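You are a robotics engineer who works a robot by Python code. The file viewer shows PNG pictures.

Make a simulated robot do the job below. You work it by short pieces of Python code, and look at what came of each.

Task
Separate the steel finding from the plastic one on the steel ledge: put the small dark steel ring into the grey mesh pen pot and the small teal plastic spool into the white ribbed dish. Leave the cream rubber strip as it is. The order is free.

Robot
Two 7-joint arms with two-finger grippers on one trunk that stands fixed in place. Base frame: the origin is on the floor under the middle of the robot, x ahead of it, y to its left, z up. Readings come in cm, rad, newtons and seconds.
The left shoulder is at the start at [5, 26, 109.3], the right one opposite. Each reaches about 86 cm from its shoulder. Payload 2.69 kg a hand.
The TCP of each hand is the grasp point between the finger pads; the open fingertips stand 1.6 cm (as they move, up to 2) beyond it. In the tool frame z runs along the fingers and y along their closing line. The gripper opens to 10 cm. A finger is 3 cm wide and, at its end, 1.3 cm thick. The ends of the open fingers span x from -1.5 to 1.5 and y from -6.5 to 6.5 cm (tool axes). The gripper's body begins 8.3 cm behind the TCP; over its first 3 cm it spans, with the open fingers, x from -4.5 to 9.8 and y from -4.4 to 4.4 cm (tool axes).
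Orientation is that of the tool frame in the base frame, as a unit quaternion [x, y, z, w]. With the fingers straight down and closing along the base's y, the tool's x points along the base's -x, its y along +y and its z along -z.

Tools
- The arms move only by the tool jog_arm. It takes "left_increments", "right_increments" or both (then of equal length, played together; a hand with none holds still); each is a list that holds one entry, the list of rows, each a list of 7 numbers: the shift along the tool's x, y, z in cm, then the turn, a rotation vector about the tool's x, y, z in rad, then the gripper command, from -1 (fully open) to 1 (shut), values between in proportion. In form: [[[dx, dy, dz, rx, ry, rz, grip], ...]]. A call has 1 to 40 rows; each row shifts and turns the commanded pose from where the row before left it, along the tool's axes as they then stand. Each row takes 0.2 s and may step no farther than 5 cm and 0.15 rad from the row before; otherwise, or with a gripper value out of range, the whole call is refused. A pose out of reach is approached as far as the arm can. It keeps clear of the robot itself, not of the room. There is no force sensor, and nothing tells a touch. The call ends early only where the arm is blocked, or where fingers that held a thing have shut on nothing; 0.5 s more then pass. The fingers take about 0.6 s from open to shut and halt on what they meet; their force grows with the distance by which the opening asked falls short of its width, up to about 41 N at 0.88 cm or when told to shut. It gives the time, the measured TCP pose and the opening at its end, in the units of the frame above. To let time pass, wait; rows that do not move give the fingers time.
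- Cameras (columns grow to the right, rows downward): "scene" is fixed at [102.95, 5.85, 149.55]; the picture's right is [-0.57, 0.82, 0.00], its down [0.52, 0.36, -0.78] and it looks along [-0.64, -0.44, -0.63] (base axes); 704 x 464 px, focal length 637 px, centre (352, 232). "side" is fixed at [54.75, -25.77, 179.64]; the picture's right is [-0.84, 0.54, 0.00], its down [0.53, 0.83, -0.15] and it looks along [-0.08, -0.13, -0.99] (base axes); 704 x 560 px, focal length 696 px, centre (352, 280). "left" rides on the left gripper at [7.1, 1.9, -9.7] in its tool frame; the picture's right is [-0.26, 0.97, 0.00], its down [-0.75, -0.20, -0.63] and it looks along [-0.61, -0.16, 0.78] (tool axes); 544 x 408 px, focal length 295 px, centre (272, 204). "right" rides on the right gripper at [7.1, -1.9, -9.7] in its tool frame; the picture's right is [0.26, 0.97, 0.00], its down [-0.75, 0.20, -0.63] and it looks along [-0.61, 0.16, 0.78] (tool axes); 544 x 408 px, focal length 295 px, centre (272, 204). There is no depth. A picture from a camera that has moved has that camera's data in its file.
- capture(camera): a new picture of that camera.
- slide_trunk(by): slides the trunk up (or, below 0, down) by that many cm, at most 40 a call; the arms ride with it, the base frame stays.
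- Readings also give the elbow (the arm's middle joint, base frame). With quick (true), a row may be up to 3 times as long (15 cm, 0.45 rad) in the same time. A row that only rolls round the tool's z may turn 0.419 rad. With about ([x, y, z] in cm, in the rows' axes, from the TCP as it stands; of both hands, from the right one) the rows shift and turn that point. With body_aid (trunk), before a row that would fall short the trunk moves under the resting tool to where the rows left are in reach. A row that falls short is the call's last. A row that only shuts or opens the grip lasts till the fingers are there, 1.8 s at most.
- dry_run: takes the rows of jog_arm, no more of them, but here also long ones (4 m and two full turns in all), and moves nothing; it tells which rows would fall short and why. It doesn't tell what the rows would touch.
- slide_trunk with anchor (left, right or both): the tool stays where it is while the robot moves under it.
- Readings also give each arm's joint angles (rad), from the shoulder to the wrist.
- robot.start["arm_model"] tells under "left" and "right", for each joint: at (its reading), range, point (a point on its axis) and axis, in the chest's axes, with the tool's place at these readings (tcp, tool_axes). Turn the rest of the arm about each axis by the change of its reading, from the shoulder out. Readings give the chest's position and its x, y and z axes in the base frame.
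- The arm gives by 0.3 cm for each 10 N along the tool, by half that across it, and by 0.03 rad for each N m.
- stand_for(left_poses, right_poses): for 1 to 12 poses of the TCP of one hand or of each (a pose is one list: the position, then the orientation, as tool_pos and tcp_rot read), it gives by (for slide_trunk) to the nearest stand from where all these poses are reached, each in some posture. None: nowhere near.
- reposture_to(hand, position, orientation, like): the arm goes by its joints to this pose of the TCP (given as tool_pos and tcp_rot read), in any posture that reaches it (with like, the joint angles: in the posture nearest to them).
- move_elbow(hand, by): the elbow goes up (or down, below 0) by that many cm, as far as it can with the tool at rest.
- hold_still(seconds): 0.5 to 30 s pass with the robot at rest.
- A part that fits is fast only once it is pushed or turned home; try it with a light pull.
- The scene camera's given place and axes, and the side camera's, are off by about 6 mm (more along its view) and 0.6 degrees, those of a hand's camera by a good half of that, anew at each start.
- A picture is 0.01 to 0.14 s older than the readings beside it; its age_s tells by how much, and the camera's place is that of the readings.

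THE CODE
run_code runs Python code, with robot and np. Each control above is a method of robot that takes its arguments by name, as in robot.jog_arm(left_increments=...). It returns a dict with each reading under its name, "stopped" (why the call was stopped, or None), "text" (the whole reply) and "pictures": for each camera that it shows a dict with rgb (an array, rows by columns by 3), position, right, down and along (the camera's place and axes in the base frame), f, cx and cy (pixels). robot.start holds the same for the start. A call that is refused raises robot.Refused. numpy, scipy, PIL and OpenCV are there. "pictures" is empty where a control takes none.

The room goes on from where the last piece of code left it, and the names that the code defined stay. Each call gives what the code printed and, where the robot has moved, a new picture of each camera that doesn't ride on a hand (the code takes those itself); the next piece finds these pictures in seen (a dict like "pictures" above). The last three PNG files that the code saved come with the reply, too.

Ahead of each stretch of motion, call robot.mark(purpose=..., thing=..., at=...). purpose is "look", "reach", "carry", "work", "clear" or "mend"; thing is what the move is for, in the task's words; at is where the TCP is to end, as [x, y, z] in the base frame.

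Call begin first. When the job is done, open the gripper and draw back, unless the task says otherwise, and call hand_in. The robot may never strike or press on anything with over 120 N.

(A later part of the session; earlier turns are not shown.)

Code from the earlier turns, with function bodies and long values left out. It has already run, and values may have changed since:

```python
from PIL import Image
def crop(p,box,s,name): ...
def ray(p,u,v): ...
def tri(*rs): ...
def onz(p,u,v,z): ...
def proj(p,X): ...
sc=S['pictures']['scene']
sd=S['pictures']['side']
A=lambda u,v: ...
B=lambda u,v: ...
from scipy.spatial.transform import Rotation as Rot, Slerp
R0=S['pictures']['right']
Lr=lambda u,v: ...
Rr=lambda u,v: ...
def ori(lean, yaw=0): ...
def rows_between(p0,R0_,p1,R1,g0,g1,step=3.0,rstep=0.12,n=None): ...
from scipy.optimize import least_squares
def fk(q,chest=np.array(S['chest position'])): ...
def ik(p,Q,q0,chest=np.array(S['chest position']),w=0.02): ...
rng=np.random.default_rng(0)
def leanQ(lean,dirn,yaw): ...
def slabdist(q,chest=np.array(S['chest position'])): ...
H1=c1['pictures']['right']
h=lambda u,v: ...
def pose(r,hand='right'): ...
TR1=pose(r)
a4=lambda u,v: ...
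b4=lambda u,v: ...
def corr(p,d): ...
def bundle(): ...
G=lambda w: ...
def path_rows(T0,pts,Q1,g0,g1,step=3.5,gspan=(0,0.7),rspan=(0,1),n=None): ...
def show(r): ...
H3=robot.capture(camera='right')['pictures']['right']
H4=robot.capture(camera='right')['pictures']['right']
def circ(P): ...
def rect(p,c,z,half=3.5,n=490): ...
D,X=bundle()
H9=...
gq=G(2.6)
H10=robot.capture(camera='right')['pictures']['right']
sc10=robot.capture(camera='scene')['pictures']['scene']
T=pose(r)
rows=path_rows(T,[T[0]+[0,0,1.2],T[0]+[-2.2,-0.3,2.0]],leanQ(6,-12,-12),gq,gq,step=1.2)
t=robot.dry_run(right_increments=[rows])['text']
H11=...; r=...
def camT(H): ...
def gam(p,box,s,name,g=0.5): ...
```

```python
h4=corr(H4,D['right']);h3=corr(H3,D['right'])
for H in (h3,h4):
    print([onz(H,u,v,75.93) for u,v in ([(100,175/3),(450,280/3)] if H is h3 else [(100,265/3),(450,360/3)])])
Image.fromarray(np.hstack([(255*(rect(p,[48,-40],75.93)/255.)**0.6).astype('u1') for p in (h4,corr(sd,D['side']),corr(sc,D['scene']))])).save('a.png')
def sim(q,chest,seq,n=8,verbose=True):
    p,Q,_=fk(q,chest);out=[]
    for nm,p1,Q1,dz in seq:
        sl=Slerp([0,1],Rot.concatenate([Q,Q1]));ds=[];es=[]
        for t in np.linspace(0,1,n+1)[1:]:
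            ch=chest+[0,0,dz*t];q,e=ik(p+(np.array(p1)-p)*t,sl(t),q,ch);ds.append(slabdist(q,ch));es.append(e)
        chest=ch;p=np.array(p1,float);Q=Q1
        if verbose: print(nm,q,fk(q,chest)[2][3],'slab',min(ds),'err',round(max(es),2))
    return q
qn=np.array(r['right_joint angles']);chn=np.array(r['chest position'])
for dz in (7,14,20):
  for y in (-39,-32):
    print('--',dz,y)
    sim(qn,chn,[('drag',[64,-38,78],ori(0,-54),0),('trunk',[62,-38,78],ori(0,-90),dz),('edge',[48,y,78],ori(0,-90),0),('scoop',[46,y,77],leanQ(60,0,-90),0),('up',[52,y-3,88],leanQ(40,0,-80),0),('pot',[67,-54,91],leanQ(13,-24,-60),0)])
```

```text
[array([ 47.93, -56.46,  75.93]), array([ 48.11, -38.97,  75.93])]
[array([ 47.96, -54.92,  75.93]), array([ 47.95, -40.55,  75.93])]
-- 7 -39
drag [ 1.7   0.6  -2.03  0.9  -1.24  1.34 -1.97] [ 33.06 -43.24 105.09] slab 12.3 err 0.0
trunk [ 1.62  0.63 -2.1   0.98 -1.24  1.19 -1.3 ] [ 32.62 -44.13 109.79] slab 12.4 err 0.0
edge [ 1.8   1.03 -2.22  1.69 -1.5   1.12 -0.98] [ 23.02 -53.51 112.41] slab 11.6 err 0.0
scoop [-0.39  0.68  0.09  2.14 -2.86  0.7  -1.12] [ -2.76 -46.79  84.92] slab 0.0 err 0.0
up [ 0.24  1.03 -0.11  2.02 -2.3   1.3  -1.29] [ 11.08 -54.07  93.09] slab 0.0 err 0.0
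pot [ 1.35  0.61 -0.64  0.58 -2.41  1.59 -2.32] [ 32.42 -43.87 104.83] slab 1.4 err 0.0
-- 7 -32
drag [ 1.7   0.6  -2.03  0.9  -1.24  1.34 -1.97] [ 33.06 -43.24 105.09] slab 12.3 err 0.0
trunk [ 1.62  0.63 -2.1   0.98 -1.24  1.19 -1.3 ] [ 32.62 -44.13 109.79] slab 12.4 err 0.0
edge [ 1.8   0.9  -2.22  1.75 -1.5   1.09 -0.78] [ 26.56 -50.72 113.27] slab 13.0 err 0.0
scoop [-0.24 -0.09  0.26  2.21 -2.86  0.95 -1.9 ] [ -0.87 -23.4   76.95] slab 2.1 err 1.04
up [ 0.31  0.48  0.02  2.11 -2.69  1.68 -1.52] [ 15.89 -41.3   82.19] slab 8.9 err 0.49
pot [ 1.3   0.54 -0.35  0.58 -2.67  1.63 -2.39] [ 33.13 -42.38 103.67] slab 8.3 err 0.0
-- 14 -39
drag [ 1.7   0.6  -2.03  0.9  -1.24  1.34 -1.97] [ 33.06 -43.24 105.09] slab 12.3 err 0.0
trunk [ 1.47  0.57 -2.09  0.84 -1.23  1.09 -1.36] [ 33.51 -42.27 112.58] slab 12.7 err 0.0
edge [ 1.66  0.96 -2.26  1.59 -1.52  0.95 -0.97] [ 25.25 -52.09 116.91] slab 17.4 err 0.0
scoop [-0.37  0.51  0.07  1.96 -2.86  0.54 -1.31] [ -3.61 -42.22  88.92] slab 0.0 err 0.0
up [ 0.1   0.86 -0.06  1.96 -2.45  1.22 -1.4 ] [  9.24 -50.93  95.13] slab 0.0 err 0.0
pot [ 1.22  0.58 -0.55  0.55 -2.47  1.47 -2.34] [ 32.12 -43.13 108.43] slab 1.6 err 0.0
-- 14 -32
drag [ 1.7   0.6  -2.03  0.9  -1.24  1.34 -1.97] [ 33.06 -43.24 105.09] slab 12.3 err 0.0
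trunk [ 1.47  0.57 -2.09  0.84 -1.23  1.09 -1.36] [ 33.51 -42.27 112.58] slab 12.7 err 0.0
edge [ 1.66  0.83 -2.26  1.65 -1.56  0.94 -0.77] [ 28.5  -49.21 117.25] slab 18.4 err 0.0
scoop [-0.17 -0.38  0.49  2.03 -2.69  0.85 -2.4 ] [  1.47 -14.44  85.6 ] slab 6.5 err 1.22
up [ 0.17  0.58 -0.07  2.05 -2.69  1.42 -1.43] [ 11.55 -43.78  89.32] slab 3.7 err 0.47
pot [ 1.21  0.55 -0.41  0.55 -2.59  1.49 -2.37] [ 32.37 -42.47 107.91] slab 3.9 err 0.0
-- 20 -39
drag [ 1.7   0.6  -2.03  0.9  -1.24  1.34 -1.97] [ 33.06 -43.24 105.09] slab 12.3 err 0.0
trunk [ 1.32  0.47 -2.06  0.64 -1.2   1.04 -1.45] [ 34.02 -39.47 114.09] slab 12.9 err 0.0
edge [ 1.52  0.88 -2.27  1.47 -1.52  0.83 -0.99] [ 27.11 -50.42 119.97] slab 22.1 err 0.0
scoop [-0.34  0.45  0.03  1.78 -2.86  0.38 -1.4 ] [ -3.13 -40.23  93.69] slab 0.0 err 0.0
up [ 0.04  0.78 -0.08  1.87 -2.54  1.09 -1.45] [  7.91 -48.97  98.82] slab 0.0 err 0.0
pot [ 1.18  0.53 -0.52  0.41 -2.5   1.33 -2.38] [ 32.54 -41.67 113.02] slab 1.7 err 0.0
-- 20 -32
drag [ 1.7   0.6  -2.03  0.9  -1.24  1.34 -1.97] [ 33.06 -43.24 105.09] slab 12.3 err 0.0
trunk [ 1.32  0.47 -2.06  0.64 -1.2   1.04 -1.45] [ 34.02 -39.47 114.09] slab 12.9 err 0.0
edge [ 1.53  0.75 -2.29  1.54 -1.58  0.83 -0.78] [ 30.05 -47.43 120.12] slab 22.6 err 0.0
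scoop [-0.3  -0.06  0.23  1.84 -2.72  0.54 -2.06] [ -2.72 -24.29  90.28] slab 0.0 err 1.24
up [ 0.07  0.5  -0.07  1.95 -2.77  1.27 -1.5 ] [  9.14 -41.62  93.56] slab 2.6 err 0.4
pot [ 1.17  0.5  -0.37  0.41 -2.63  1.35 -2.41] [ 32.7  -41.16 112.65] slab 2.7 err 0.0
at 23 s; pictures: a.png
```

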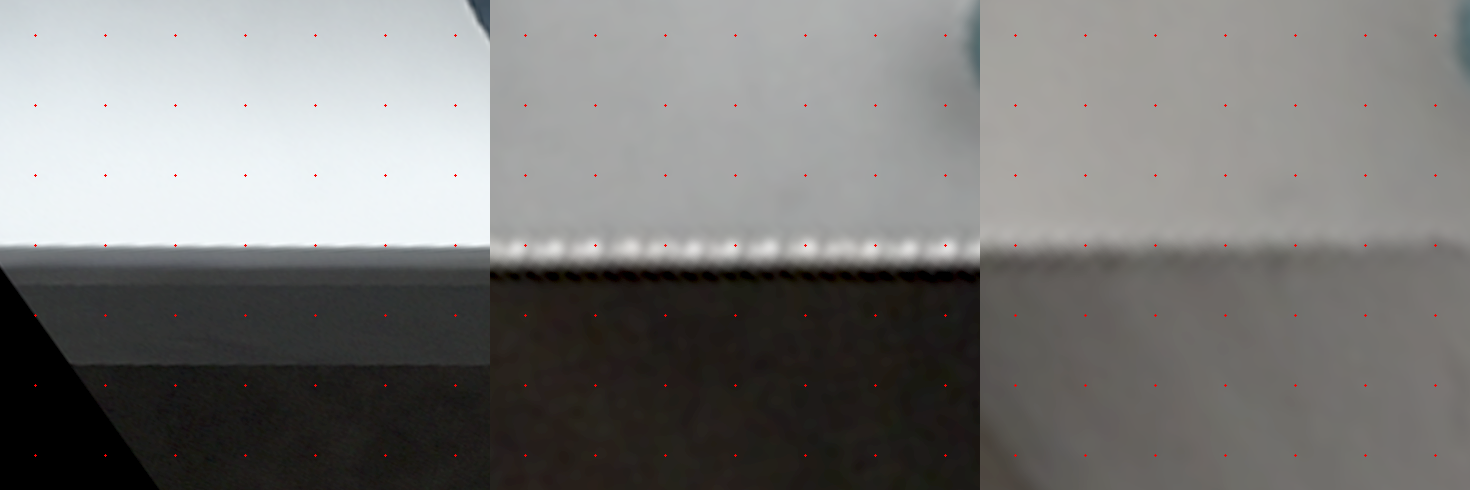

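```python
for dz in (14,21):
  for y in (-39,-31):
    qe=sim(qn,chn,[('drag',[64,-38,78],ori(0,-54),0),('trunk',[58,-38,78],ori(0,-90),dz),('edge',[48,y,78],ori(0,-90),0)],verbose=False)
    ch=chn+[0,0,dz]
    for lean in (35,45,55):
        print('--',dz,y,lean)
        Pq=np.array([46.5,y,77.5]);Qq=leanQ(lean,0,-90)
        q1=sim(qe,ch,[('  minnorm',Pq,Qq,0)])
        for j3 in (-2.2,-1.8,-1.4,-1.0):
            def f(q):
                a,b,_=fk(q,ch);return np.r_[a-Pq,30*(b*Qq.inv()).as_rotvec(),10*(q[2]-j3)]
            s=least_squares(f,q1);print('   ',s.x,fk(s.x,ch)[2][3],slabdist(s.x,ch))
```

```text
-- 14 -39 35
  minnorm [ 1.45  1.25 -2.18  1.97 -2.72  0.66 -0.15] [ 16.64 -56.8  113.87] slab 14.5 err 0.0
    [ 1.47  1.25 -2.2   1.97 -2.72  0.66 -0.15] [ 16.76 -56.77 114.01] 14.6
    [ 1.13  1.3  -1.8   1.97 -2.67  0.7  -0.31] [ 14.61 -57.19 111.37] 12.0
    [ 0.78  1.3  -1.4   1.97 -2.64  0.75 -0.43] [ 12.84 -57.22 109.  ] 9.2
    [ 0.44  1.26 -1.    1.97 -2.61  0.8  -0.57] [ 10.98 -56.87 106.29] 6.0
-- 14 -39 45
  minnorm [-0.06  1.11 -0.47  1.99 -2.86  0.74 -0.62] [  5.81 -55.18 100.94] slab 0.0 err 0.0
    [ 1.38  1.27 -2.2   1.99 -3.16  0.67  0.19] [ 15.9  -57.   113.08] 13.3
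    [ 1.04  1.31 -1.8   1.99 -3.09  0.67  0.02] [ 13.63 -57.38 110.77] 10.6
    [ 0.69  1.32 -1.4   1.99 -3.04  0.68 -0.12] [ 11.75 -57.4  108.7 ] 8.1
    [ 0.34  1.28 -1.    1.99 -2.98  0.69 -0.28] [  9.73 -57.09 106.31] 5.2
-- 14 -39 55
  minnorm [-0.33  0.62  0.01  1.98 -2.86  0.66 -1.19] [ -1.71 -45.26  90.4 ] slab 0.0 err 0.0
    [ 1.28  1.26 -2.2   1.98 -3.56  0.76  0.5 ] [ 15.79 -56.89 111.93] 12.0
    [ 0.94  1.31 -1.8   1.98 -3.51  0.72  0.35] [ 13.24 -57.29 109.8 ] 9.3
    [ 0.59  1.31 -1.4   1.98 -3.47  0.69  0.21] [ 11.11 -57.32 107.88] 6.8
    [ 0.25  1.27 -1.    1.98 -3.41  0.66  0.05] [  8.83 -56.99 105.64] 3.9
-- 14 -31 35
  minnorm [ 1.45  1.05 -2.2   2.04 -2.78  0.85  0.07] [ 22.48 -53.84 113.17] slab 15.1 err 0.0
    [ 1.45  1.05 -2.2   2.04 -2.78  0.85  0.06] [ 22.48 -53.84 113.16] 15.1
    [ 1.13  1.12 -1.8   2.04 -2.75  0.91 -0.14] [ 19.27 -54.87 109.08] 12.2
    [ 0.79  1.13 -1.4   2.04 -2.74  0.97 -0.31] [ 16.52 -54.93 105.39] 8.8
    [ 0.46  1.07 -1.    2.04 -2.74  1.04 -0.49] [ 13.61 -54.08 101.29] 4.6
-- 14 -31 45
  minnorm [-0.17  0.52 -0.11  2.06 -2.86  1.03 -1.22] [  2.12 -42.05  87.65] slab 5.2 err 1.63
    [ 1.36  1.07 -2.2   2.07 -3.13  0.91  0.28] [ 21.68 -54.11 111.67] 14.2
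    [ 1.03  1.14 -1.8   2.07 -3.09  0.92  0.07] [ 18.17 -55.1  107.98] 11.2
    [ 0.69  1.14 -1.4   2.07 -3.07  0.92 -0.12] [ 15.14 -55.16 104.65] 7.5
    [ 0.36  1.08 -1.    2.07 -3.04  0.94 -0.32] [ 11.92 -54.35 100.91] 3.1
-- 14 -31 55
  minnorm [-0.16 -0.34  0.4   2.06 -2.86  0.94 -2.21] [  1.78 -15.82  85.08] slab 0.0 err 1.73
    [ 1.26  1.06 -2.2   2.06 -3.44  1.01  0.46] [ 21.32 -53.99 109.98] 13.2
    [ 0.93  1.13 -1.8   2.06 -3.43  0.96  0.27] [ 17.43 -55.   106.62] 10.0
    [ 0.59  1.14 -1.4   2.06 -3.41  0.92  0.09] [ 14.07 -55.05 103.57] 6.1
    [ 0.26  1.08 -1.    2.06 -3.38  0.88 -0.11] [ 10.46 -54.22 100.13] 1.6
-- 21 -39 35
  minnorm [ 0.96  1.18 -1.78  1.8  -2.86  0.62 -0.15] [ 16.61 -55.7  114.79] slab 15.3 err 0.0
    [ 1.29  1.12 -2.2   1.8  -2.96  0.58  0.11] [ 19.97 -54.92 117.88] 18.7
    [ 0.98  1.18 -1.8   1.8  -2.87  0.62 -0.14] [ 16.78 -55.68 114.96] 15.5
    [ 0.66  1.18 -1.4   1.8  -2.8   0.65 -0.34] [ 14.08 -55.72 112.22] 12.2
    [ 0.34  1.13 -1.    1.8  -2.75  0.7  -0.55] [ 11.29 -55.1  109.08] 8.4
-- 21 -39 45
  minnorm [-0.2   0.75 -0.24  1.81 -2.86  0.68 -1.02] [  2.11 -48.17  99.07] slab 0.0 err 0.0
    [ 1.21  1.12 -2.2   1.81 -3.39  0.66  0.46] [ 19.31 -55.01 116.7 ] 16.8
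    [ 0.9   1.18 -1.8   1.81 -3.32  0.63  0.23] [ 15.9  -55.75 114.08] 13.7
    [ 0.57  1.19 -1.4   1.81 -3.24  0.61  0.01] [ 13.   -55.8  111.61] 10.7
    [ 0.26  1.14 -1.    1.81 -3.14  0.61 -0.23] [  9.97 -55.18 108.74] 7.2
-- 21 -39 55
  minnorm [-0.3   0.49 -0.01  1.78 -2.86  0.5  -1.34] [ -1.73 -41.54  95.02] slab 0.0 err 0.0
    [ 1.12  1.1  -2.2   1.78 -3.72  0.8   0.72] [ 19.18 -54.67 115.17] 15.2
    [ 0.81  1.16 -1.8   1.78 -3.7   0.72  0.54] [ 15.47 -55.48 112.79] 12.1
    [ 0.49  1.17 -1.4   1.78 -3.67  0.65  0.36] [ 12.27 -55.52 110.49] 9.0
    [ 0.18  1.12 -1.    1.78 -3.61  0.58  0.15] [  8.93 -54.86 107.82] 5.5
-- 21 -31 35
  minnorm [ 0.26  0.92 -0.87  1.87 -2.86  0.93 -0.58] [ 11.66 -51.36 103.29] slab 3.9 err 0.1
    [ 1.28  0.95 -2.2   1.87 -2.95  0.78  0.22] [ 24.46 -51.77 116.44] 20.1
    [ 0.98  1.02 -1.8   1.87 -2.91  0.82 -0.04] [ 20.37 -53.13 112.5 ] 16.4
    [ 0.66  1.03 -1.4   1.87 -2.88  0.87 -0.26] [ 16.75 -53.21 108.82] 11.4
    [ 0.35  0.96 -1.    1.87 -2.87  0.91 -0.49] [ 12.97 -52.08 104.76] 5.9
-- 21 -31 45
  minnorm [-0.15 -0.21  0.37  1.86 -2.86  0.93 -2.12] [  1.9  -19.83  91.05] slab 0.0 err 1.53
    [ 1.2   0.95 -2.2   1.87 -3.29  0.87  0.45] [ 23.69 -51.87 114.87] 19.0
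    [ 0.89  1.03 -1.8   1.87 -3.26  0.85  0.2 ] [ 19.3  -53.22 111.31] 14.7
    [ 0.57  1.03 -1.4   1.87 -3.23  0.83 -0.03] [ 15.39 -53.29 107.96] 9.9
    [ 0.26  0.97 -1.    1.87 -3.19  0.82 -0.28] [ 11.29 -52.18 104.25] 4.4
-- 21 -31 55
  minnorm [-0.14 -0.39  0.51  1.85 -2.73  0.77 -2.44] [  2.5  -14.36  92.53] slab 4.3 err 1.84
    [ 1.11  0.93 -2.2   1.85 -3.57  1.    0.62] [ 23.25 -51.51 113.04] 17.4
    [ 0.81  1.01 -1.8   1.85 -3.58  0.91  0.41] [ 18.53 -52.91 109.82] 13.0
    [ 0.49  1.02 -1.4   1.85 -3.58  0.84  0.21] [ 14.29 -52.99 106.77] 8.2
    [ 0.18  0.95 -1.    1.85 -3.55  0.76 -0.03] [  9.85 -51.83 103.38] 2.9
at 23 s; pictures: none, as the robot has not moved
```

```python
T=pose(r);T=((T[0]+camT(H11)[0])/2,T[1])
Qr=leanQ(5,-10.5,-10.5)
gr=np.array([70.2,-38.86,77.55])
rows=path_rows(T,[[70.2,-38.86,79.2],gr],Qr,gq,G(4.3),n=6,gspan=(0,0.17))
print(path_rows.last)
t=robot.dry_run(right_increments=[rows])['text'];print(t)
if t.startswith('every'):
    robot.mark(purpose="mend",thing="small dark steel ring",at=[70.2,-38.86,78.0])
    r=robot.jog_arm(right_increments=[rows]);show(r)
    H12=robot.capture(camera='right')['pictures']['right'];print(camT(H12)[0])
    crop(H12,(150,90,400,300),5,'a.png')
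    CMD=(gr,Qr)
```

```text
[[ 69.35 -38.96  79.13]
 [ 69.71 -38.92  79.  ]
 [ 70.02 -38.88  78.62]
 [ 70.16 -38.87  78.14]
 [ 70.2  -38.86  77.75]
 [ 70.2  -38.86  77.55]]
every row is in reach
{'stopped': None, 'right_tool_pos': [70.23, -38.73, 78.17], 'right_tcp_rot': [0.091, 0.995, -0.003, 0.047], 'right_grip_width': 4.22, 'right_joint angles': [1.567, 0.353, -1.93, 0.344, -1.244, 1.36, -2.986], 'right_elbow': [36.65, -35.37, 101.83], 'chest position': [-0.06, 0.06, 102.39]} slab 14.6
[ 70.24 -38.72  78.05]
at 25 s; pictures: scene, side, a.png
```

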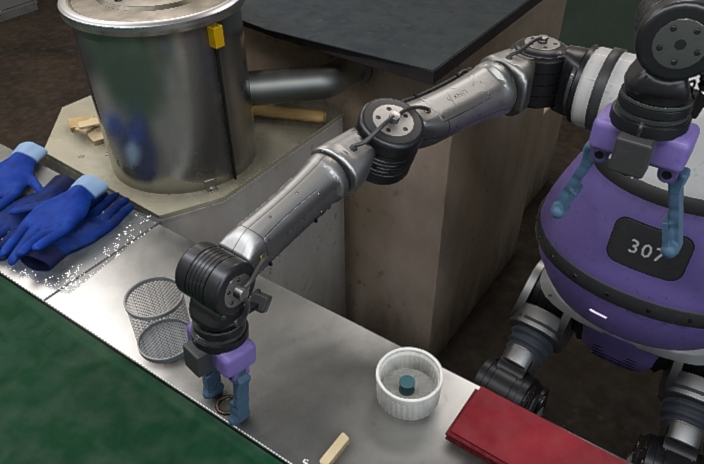

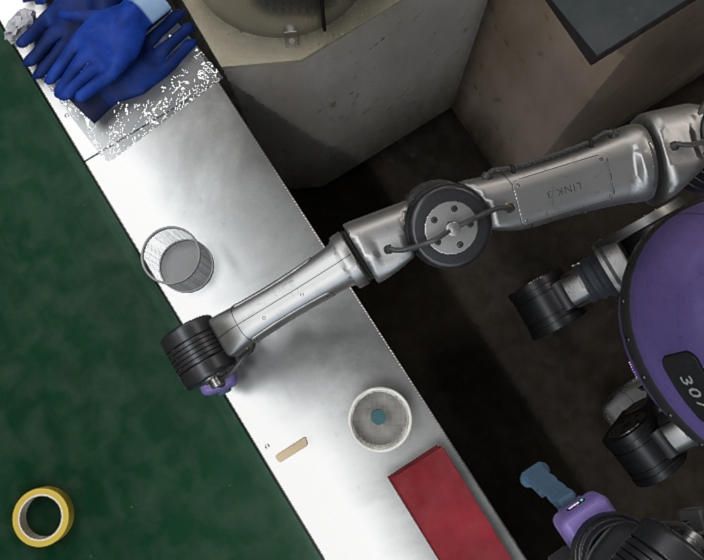

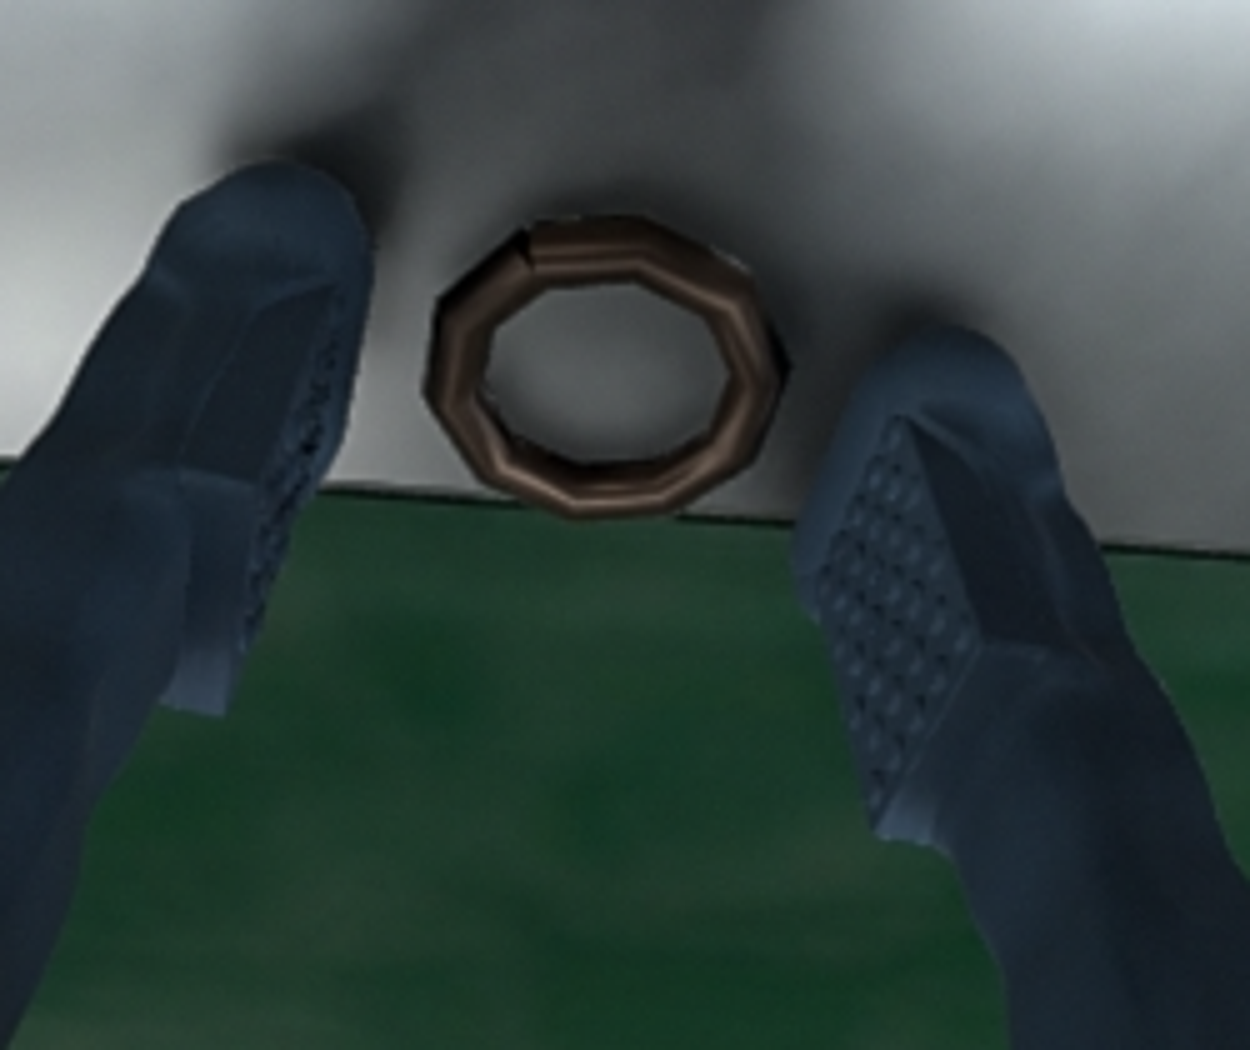

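```python
Q2=ori(0,-54.5);p2=np.array([64.0,-38.86,77.55])
rows=path_rows(CMD,[p2],Q2,gq,gq,n=10,rspan=(0.05,1))
t=robot.dry_run(right_increments=[rows])['text'];print(t)
if t.startswith('every'):
    robot.mark(purpose="mend",thing="small dark steel ring",at=[64.0,-38.86,78.0])
    r=robot.jog_arm(right_increments=[[[0,0,0,0,0,0,gq]]]);show(r)
    if r['stopped'] is None and 2.7<r['right_grip_width']<3.3:
        r=robot.jog_arm(right_increments=[rows]);show(r);CMD=(p2,Q2)
    H13=robot.capture(camera='right')['pictures']['right'];print(camT(H13)[0])
    crop(H13,(150,90,400,300),5,'a.png')
    sc13=robot.capture(camera='scene')['pictures']['scene'];crop(sc13,(185,310,305,430),9,'b.png')
```

```text
every row is in reach
{'stopped': None, 'right_tool_pos': [70.25, -38.86, 78.1], 'right_tcp_rot': [0.092, 0.995, -0.003, 0.044], 'right_grip_width': 2.86, 'right_joint angles': [1.56, 0.332, -1.925, 0.297, -1.239, 1.372, -3.009], 'right_elbow': [36.87, -35.22, 101.35], 'chest position': [-0.12, 0.05, 102.47]} slab 14.8
{'stopped': 'stopped in row 7 (right hand): the held thing left the tool; the commanded pose is now the measured one', 'right_tool_pos': [65.94, -38.99, 77.93], 'right_tcp_rot': [0.341, 0.94, -0.003, 0.015], 'right_grip_width': 2.56, 'right_joint angles': [1.655, 0.555, -1.981, 0.761, -1.272, 1.353, -2.281], 'right_elbow': [33.78, -41.85, 104.01], 'chest position': [0.04, 0.02, 102.5]} slab 12.8
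[ 65.95 -39.09  77.94]
at 28 s; pictures: scene, side, a.png, b.png
```

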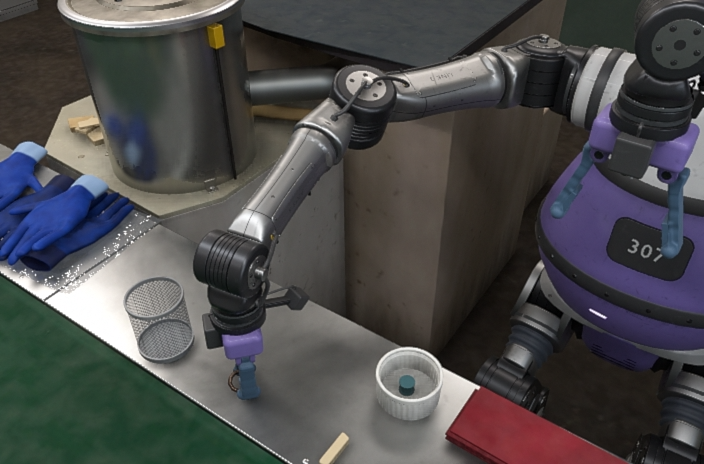

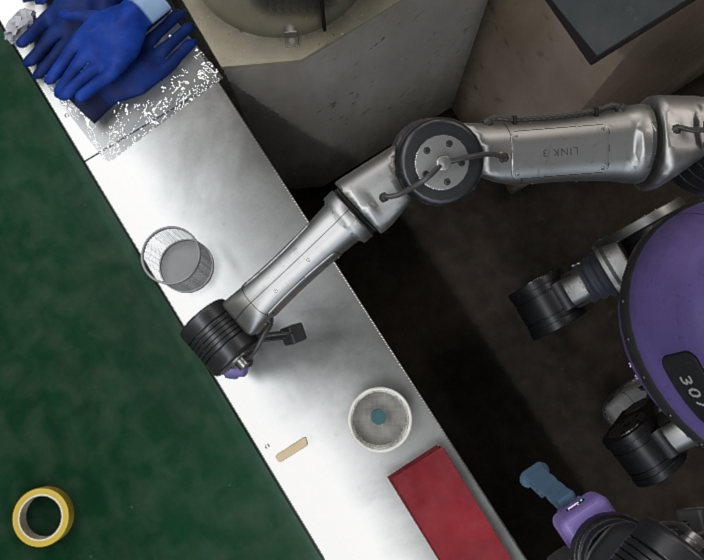

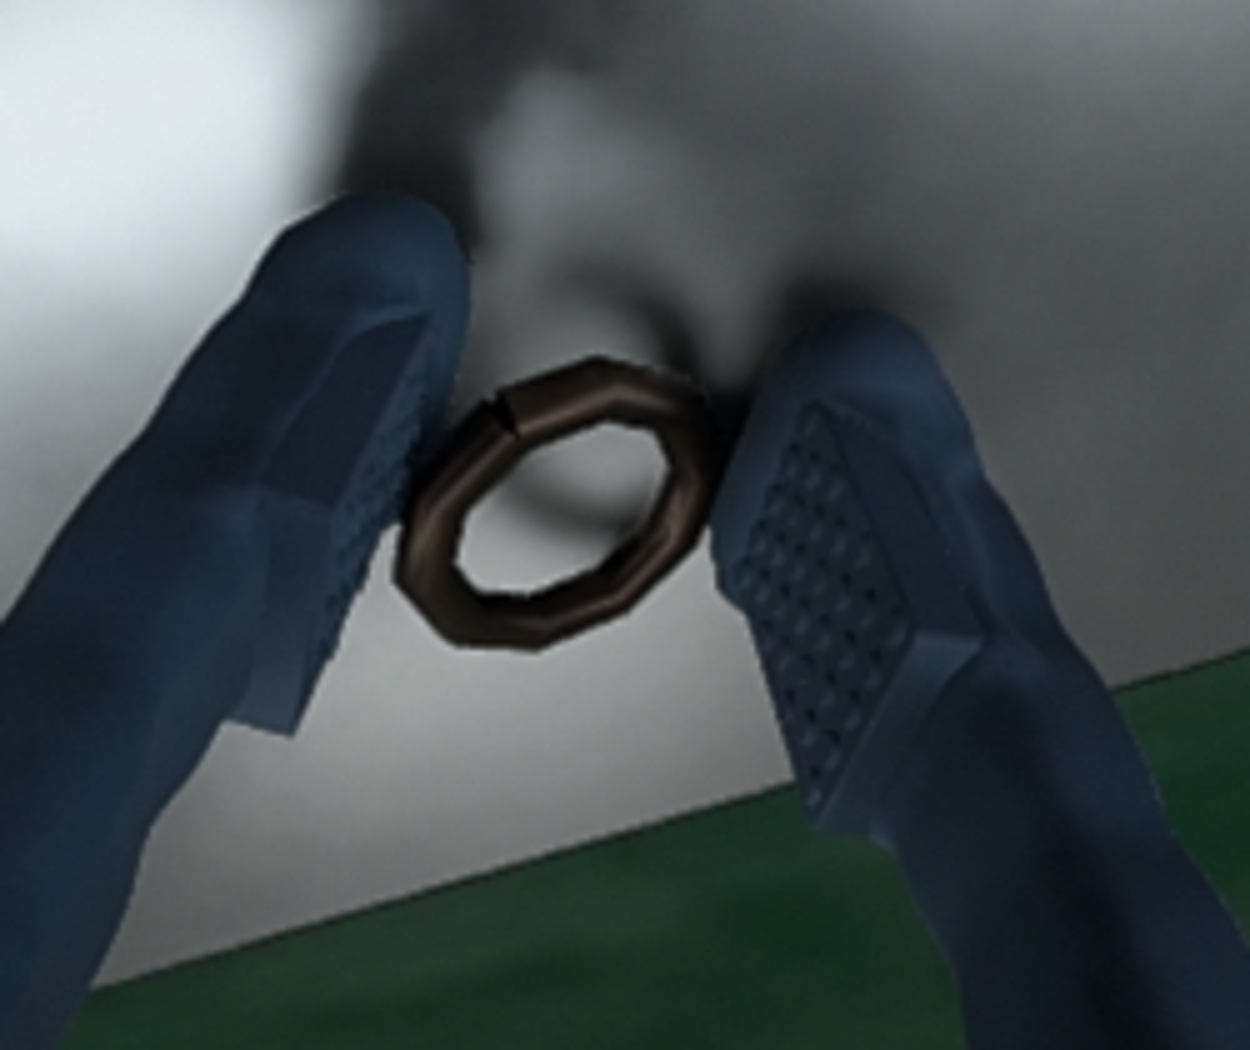

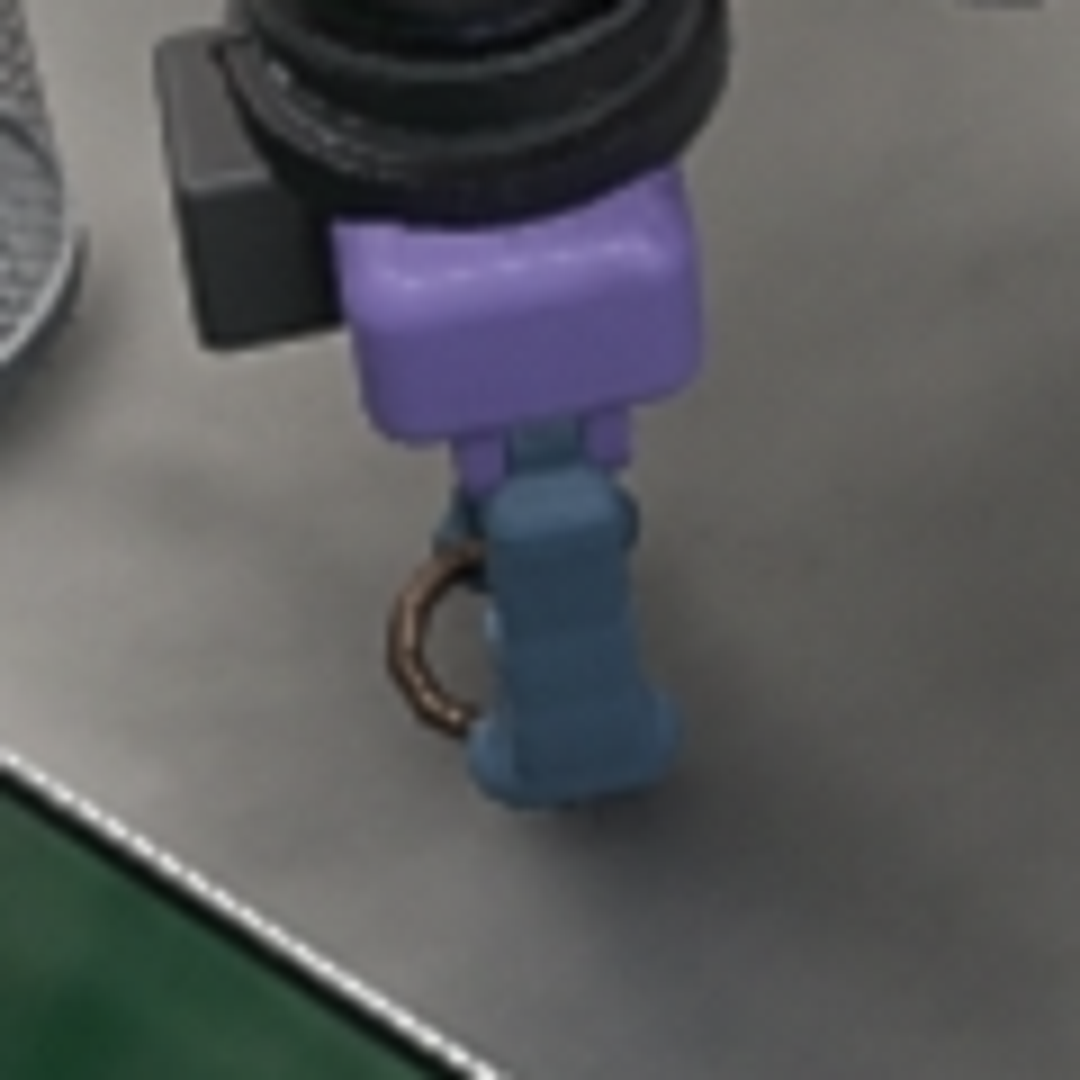

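```python
h13=corr(H13,D['right']);T13=camT(H13)
uv=np.array([(507,415),(603,388),(680,410),(697,470),(670,527),(608,585),(530,622),(465,615),(427,567),(440,490)])/5+[150,90]
def ringpts(x,Rr_=1.41):
    a=np.arange(10)*np.pi/5
    return x[:3]+Rot.from_rotvec(x[3:6]).apply(np.c_[Rr_*np.cos(a),Rr_*np.sin(a),0*a])
def fitring(h,T,uv):
    out=[]
    for i in range(30):
        f=lambda x:np.concatenate([proj(h,T[0]+T[1].apply(p)) for p in ringpts(x)])-uv.ravel()
        s=least_squares(f,np.r_[0,0,1,rng.normal(size=3)*0.6]);out.append((round(s.cost,2),s.x))
    res={}
    for c,x in out: res[c]=x
    return sorted(res.items())[:2]
scc=corr(sc,D['scene'])
for c,x in fitring(h13,T13,uv):
    print(c,x,'normal',Rot.from_rotvec(x[3:]).apply([0,0,1]))
    W=T13[0]+T13[1].apply(ringpts(x))
    print(np.c_[ringpts(x),W,[(proj(scc,w)-[185,310])*9 for w in W]])
gam(H13,(200,120,330,240),10,'a.png')
```

```text
5.03 [-0.99 -0.05  1.33  0.46  0.17 -0.62] normal [ 0.01 -0.46  0.89]
[[  0.14  -0.79   0.93  65.36 -39.62  77.   547.99 584.56]
 [  0.42  -0.05   1.31  65.63 -38.88  76.62 574.71 633.29]
 [  0.16   0.69   1.7   66.31 -38.49  76.25 566.77 689.9 ]
 [ -0.54   1.14   1.94  67.15 -38.59  76.02 526.86 732.8 ]
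 [ -1.41   1.15   1.96  67.82 -39.15  76.03 470.06 745.27]
 [ -2.12   0.69   1.74  68.07 -39.95  76.27 418.38 722.3 ]
 [ -2.4   -0.04   1.36  67.8  -40.68  76.66 391.86 672.85]
 [ -2.14  -0.78   0.97  67.12 -41.07  77.03 400.54 616.17]
 [ -1.44  -1.24   0.73  66.28 -40.97  77.26 440.73 573.94]
 [ -0.57  -1.24   0.71  65.61 -40.41  77.25 496.94 561.97]]
36.28 [-1.08 -0.07  1.54 -0.26 -1.44 -0.82] normal [-0.77  0.62  0.16]
[[ -1.19  -0.55   2.86  66.58 -40.32  75.12 475.35 692.06]
 [ -0.64   0.13   2.86  66.6  -39.45  75.1  516.27 719.46]
 [ -0.26   0.73   2.36  66.68 -38.73  75.59 543.46 724.95]
 [ -0.19   1.03   1.55  66.8  -38.45  76.41 546.3  705.99]
 [ -0.46   0.9    0.72  66.9  -38.7   77.24 523.14 669.45]
 [ -0.96   0.41   0.21  66.96 -39.39  77.76 482.76 629.47]
 [ -1.51  -0.27   0.21  66.94 -40.27  77.78 441.08 601.87]
 [ -1.89  -0.87   0.71  66.86 -40.98  77.29 414.41 597.27]
 [ -1.96  -1.17   1.53  66.74 -41.27  76.47 412.65 616.98]
 [ -1.69  -1.04   2.35  66.64 -41.01  75.64 435.95 653.11]]
at 28 s; pictures: a.png
```

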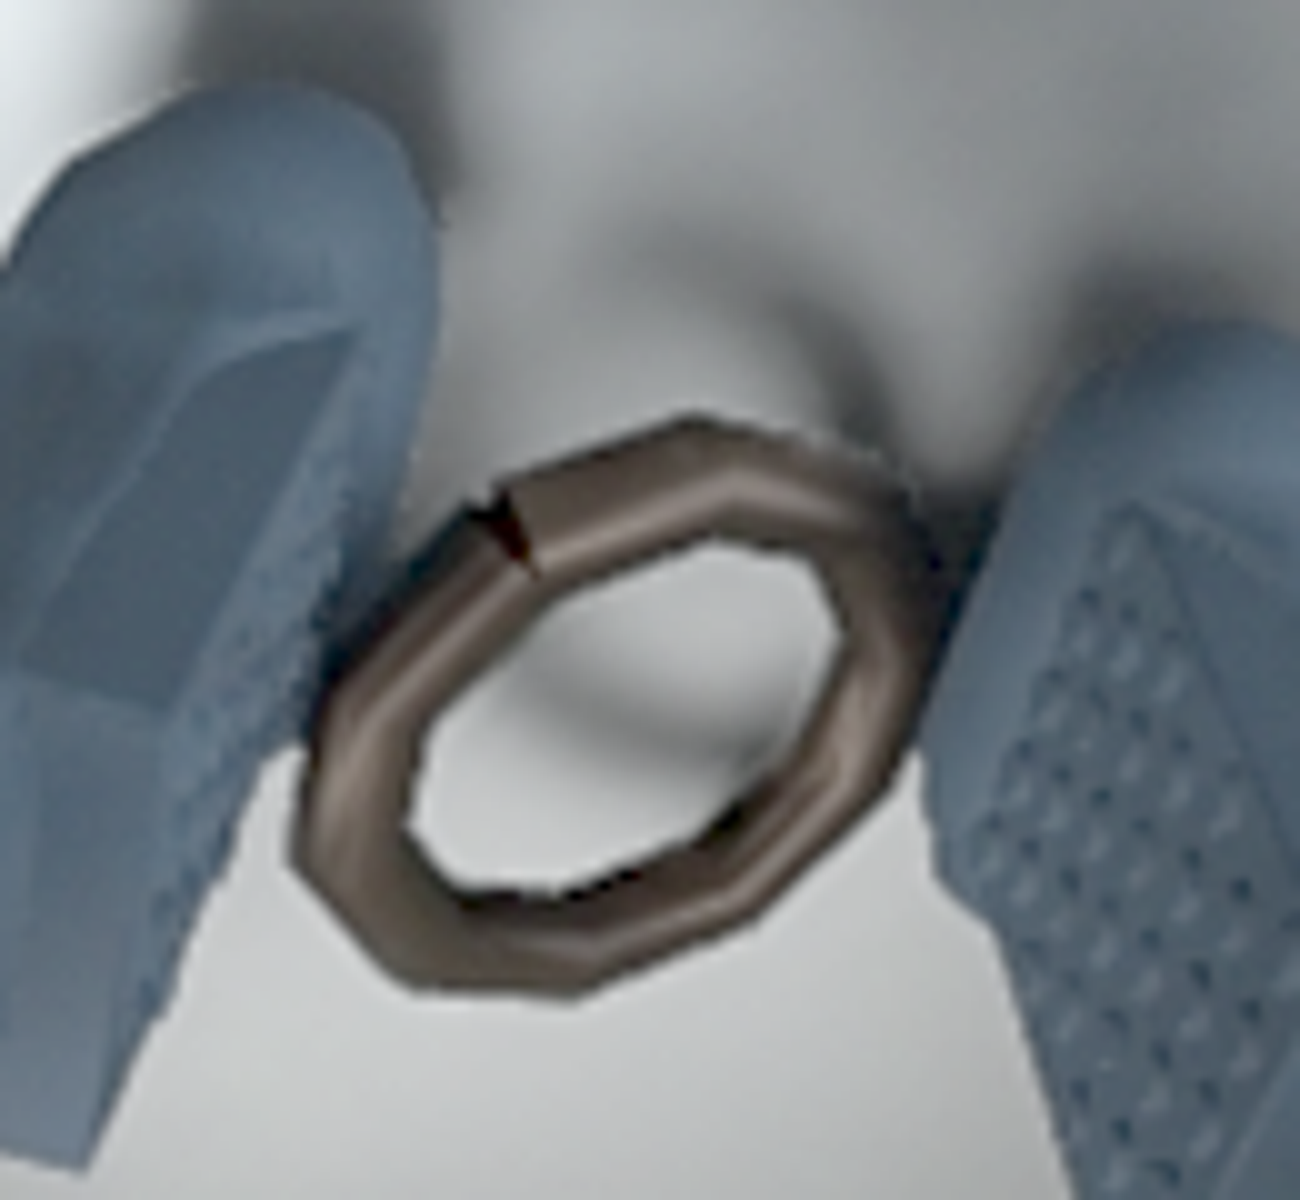

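```python
robot.mark(purpose="mend",thing="small dark steel ring",at=[65.95,-39.0,77.95])
r=robot.jog_arm(right_increments=[[[0,0,0,0,0,0,G(w)] for w in (2.25,1.9,1.55)]]);show(r)
H14=robot.capture(camera='right')['pictures']['right'];print(camT(H14)[0])
gam(H14,(200,120,330,240),10,'a.png')
sc14=robot.capture(camera='scene')['pictures']['scene'];crop(sc14,(185,310,305,430),9,'b.png')
```

```text
{'stopped': None, 'right_tool_pos': [65.86, -39.03, 77.82], 'right_tcp_rot': [0.341, 0.94, -0.004, 0.014], 'right_grip_width': 1.56, 'right_joint angles': [1.653, 0.55, -1.981, 0.752, -1.272, 1.354, -2.285], 'right_elbow': [33.93, -41.79, 104.18], 'chest position': [0.06, 0.01, 102.51]} slab 12.9
[ 66.05 -39.22  78.  ]
at 29 s; pictures: scene, side, a.png, b.png
```

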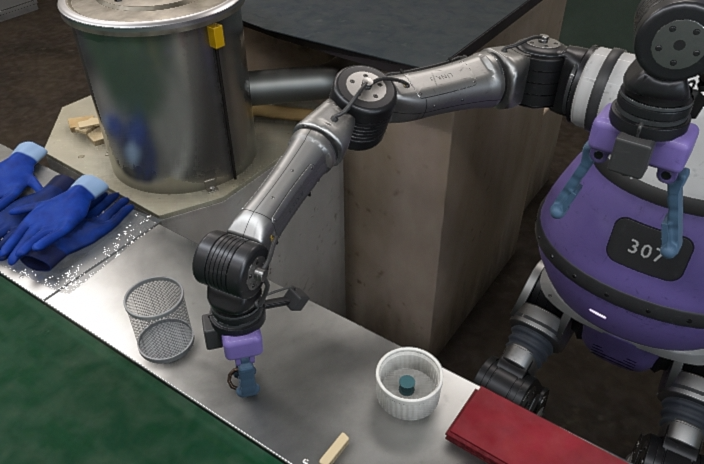

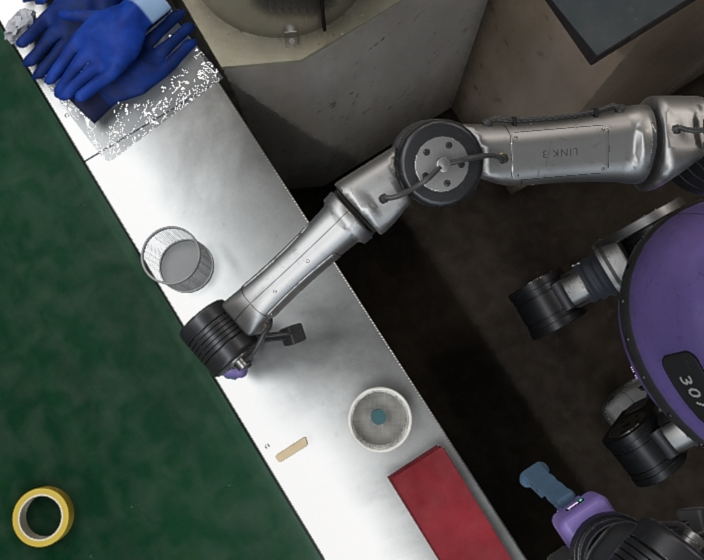

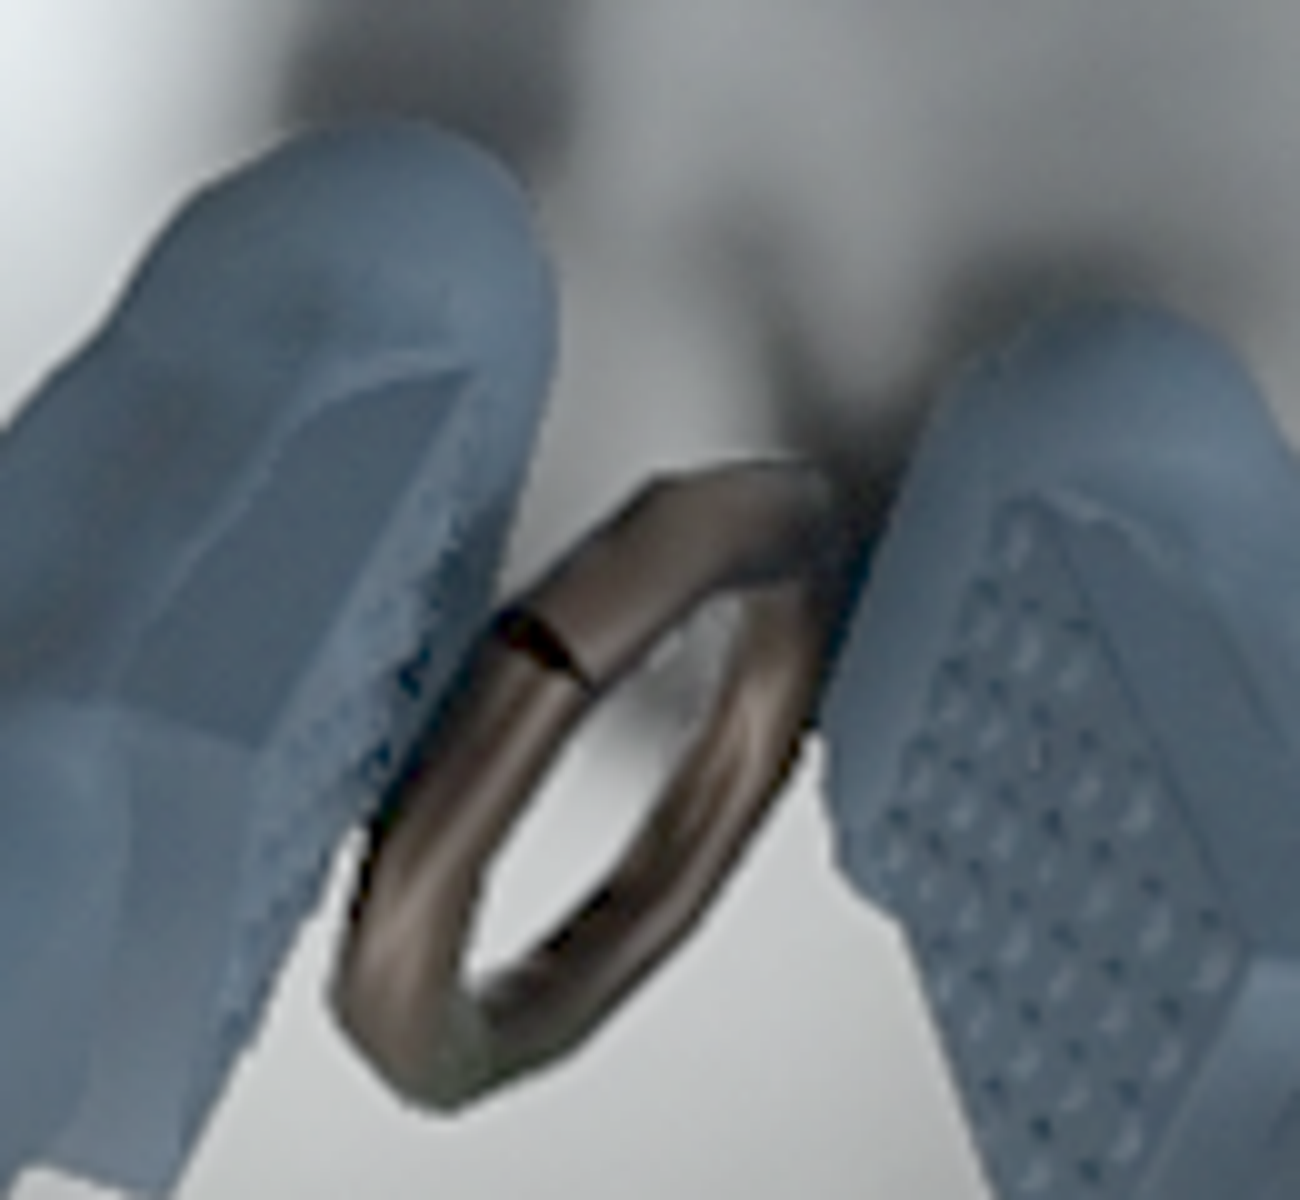

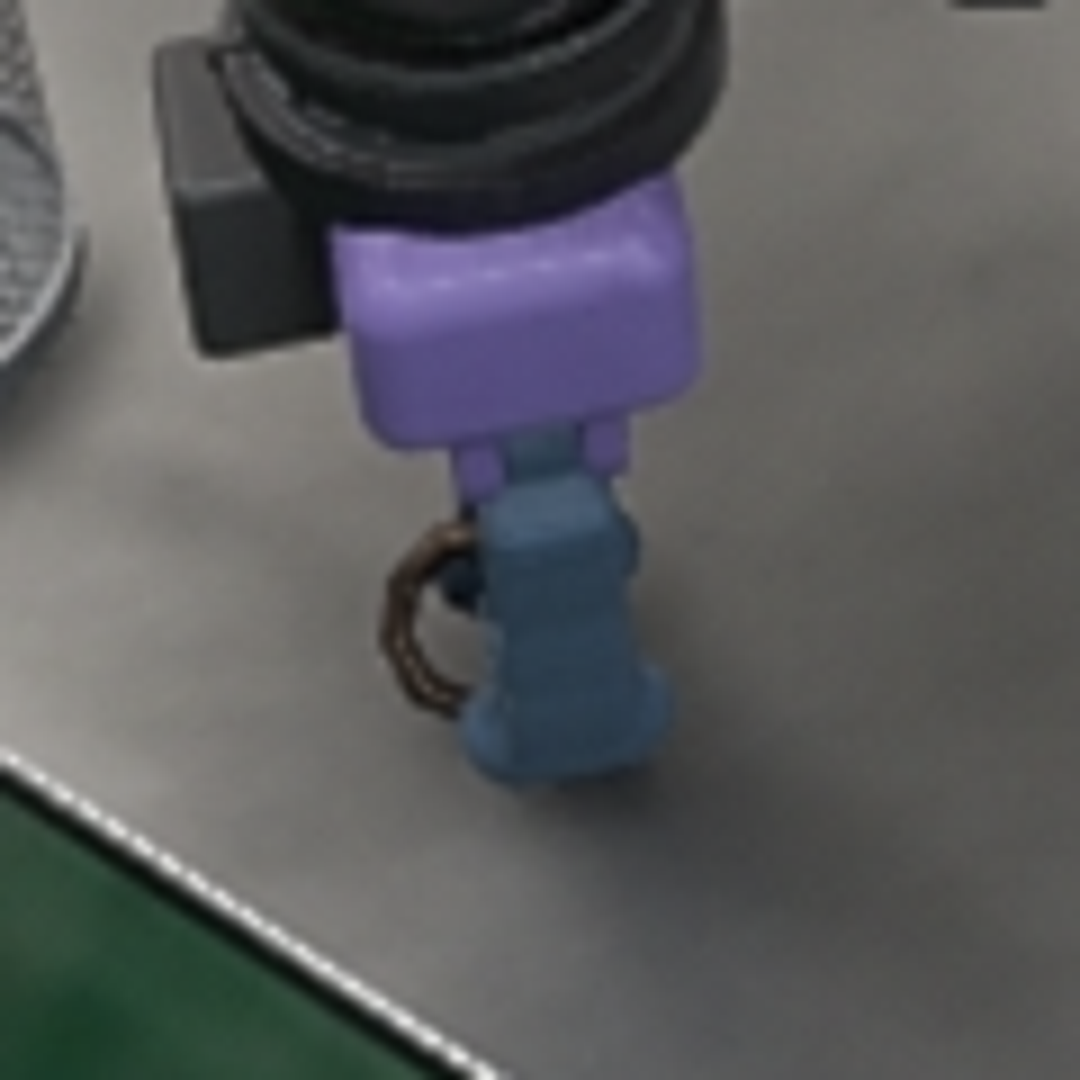

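```python
robot.mark(purpose="mend",thing="small dark steel ring",at=[65.95,-39.0,77.95])
gq=G(0.1)
r=robot.jog_arm(right_increments=[[[0,0,0,0,0,0,G(w)] for w in (1.2,0.85,0.5,0.1)]]);show(r)
H15=robot.capture(camera='right')['pictures']['right'];print(camT(H15)[0])
gam(H15,(200,120,330,240),10,'a.png')
sc15=robot.capture(camera='scene')['pictures']['scene'];crop(sc15,(185,310,305,430),9,'b.png')
```

```text
{'stopped': None, 'right_tool_pos': [65.85, -39.03, 77.97], 'right_tcp_rot': [0.341, 0.94, -0.001, 0.017], 'right_grip_width': 0.61, 'right_joint angles': [1.655, 0.56, -1.981, 0.768, -1.274, 1.346, -2.278], 'right_elbow': [34.09, -42.14, 104.01], 'chest position': [0.05, 0.02, 102.51]} slab 12.8
[ 65.93 -39.13  77.91]
at 31 s; pictures: scene, side, a.png, b.png
```

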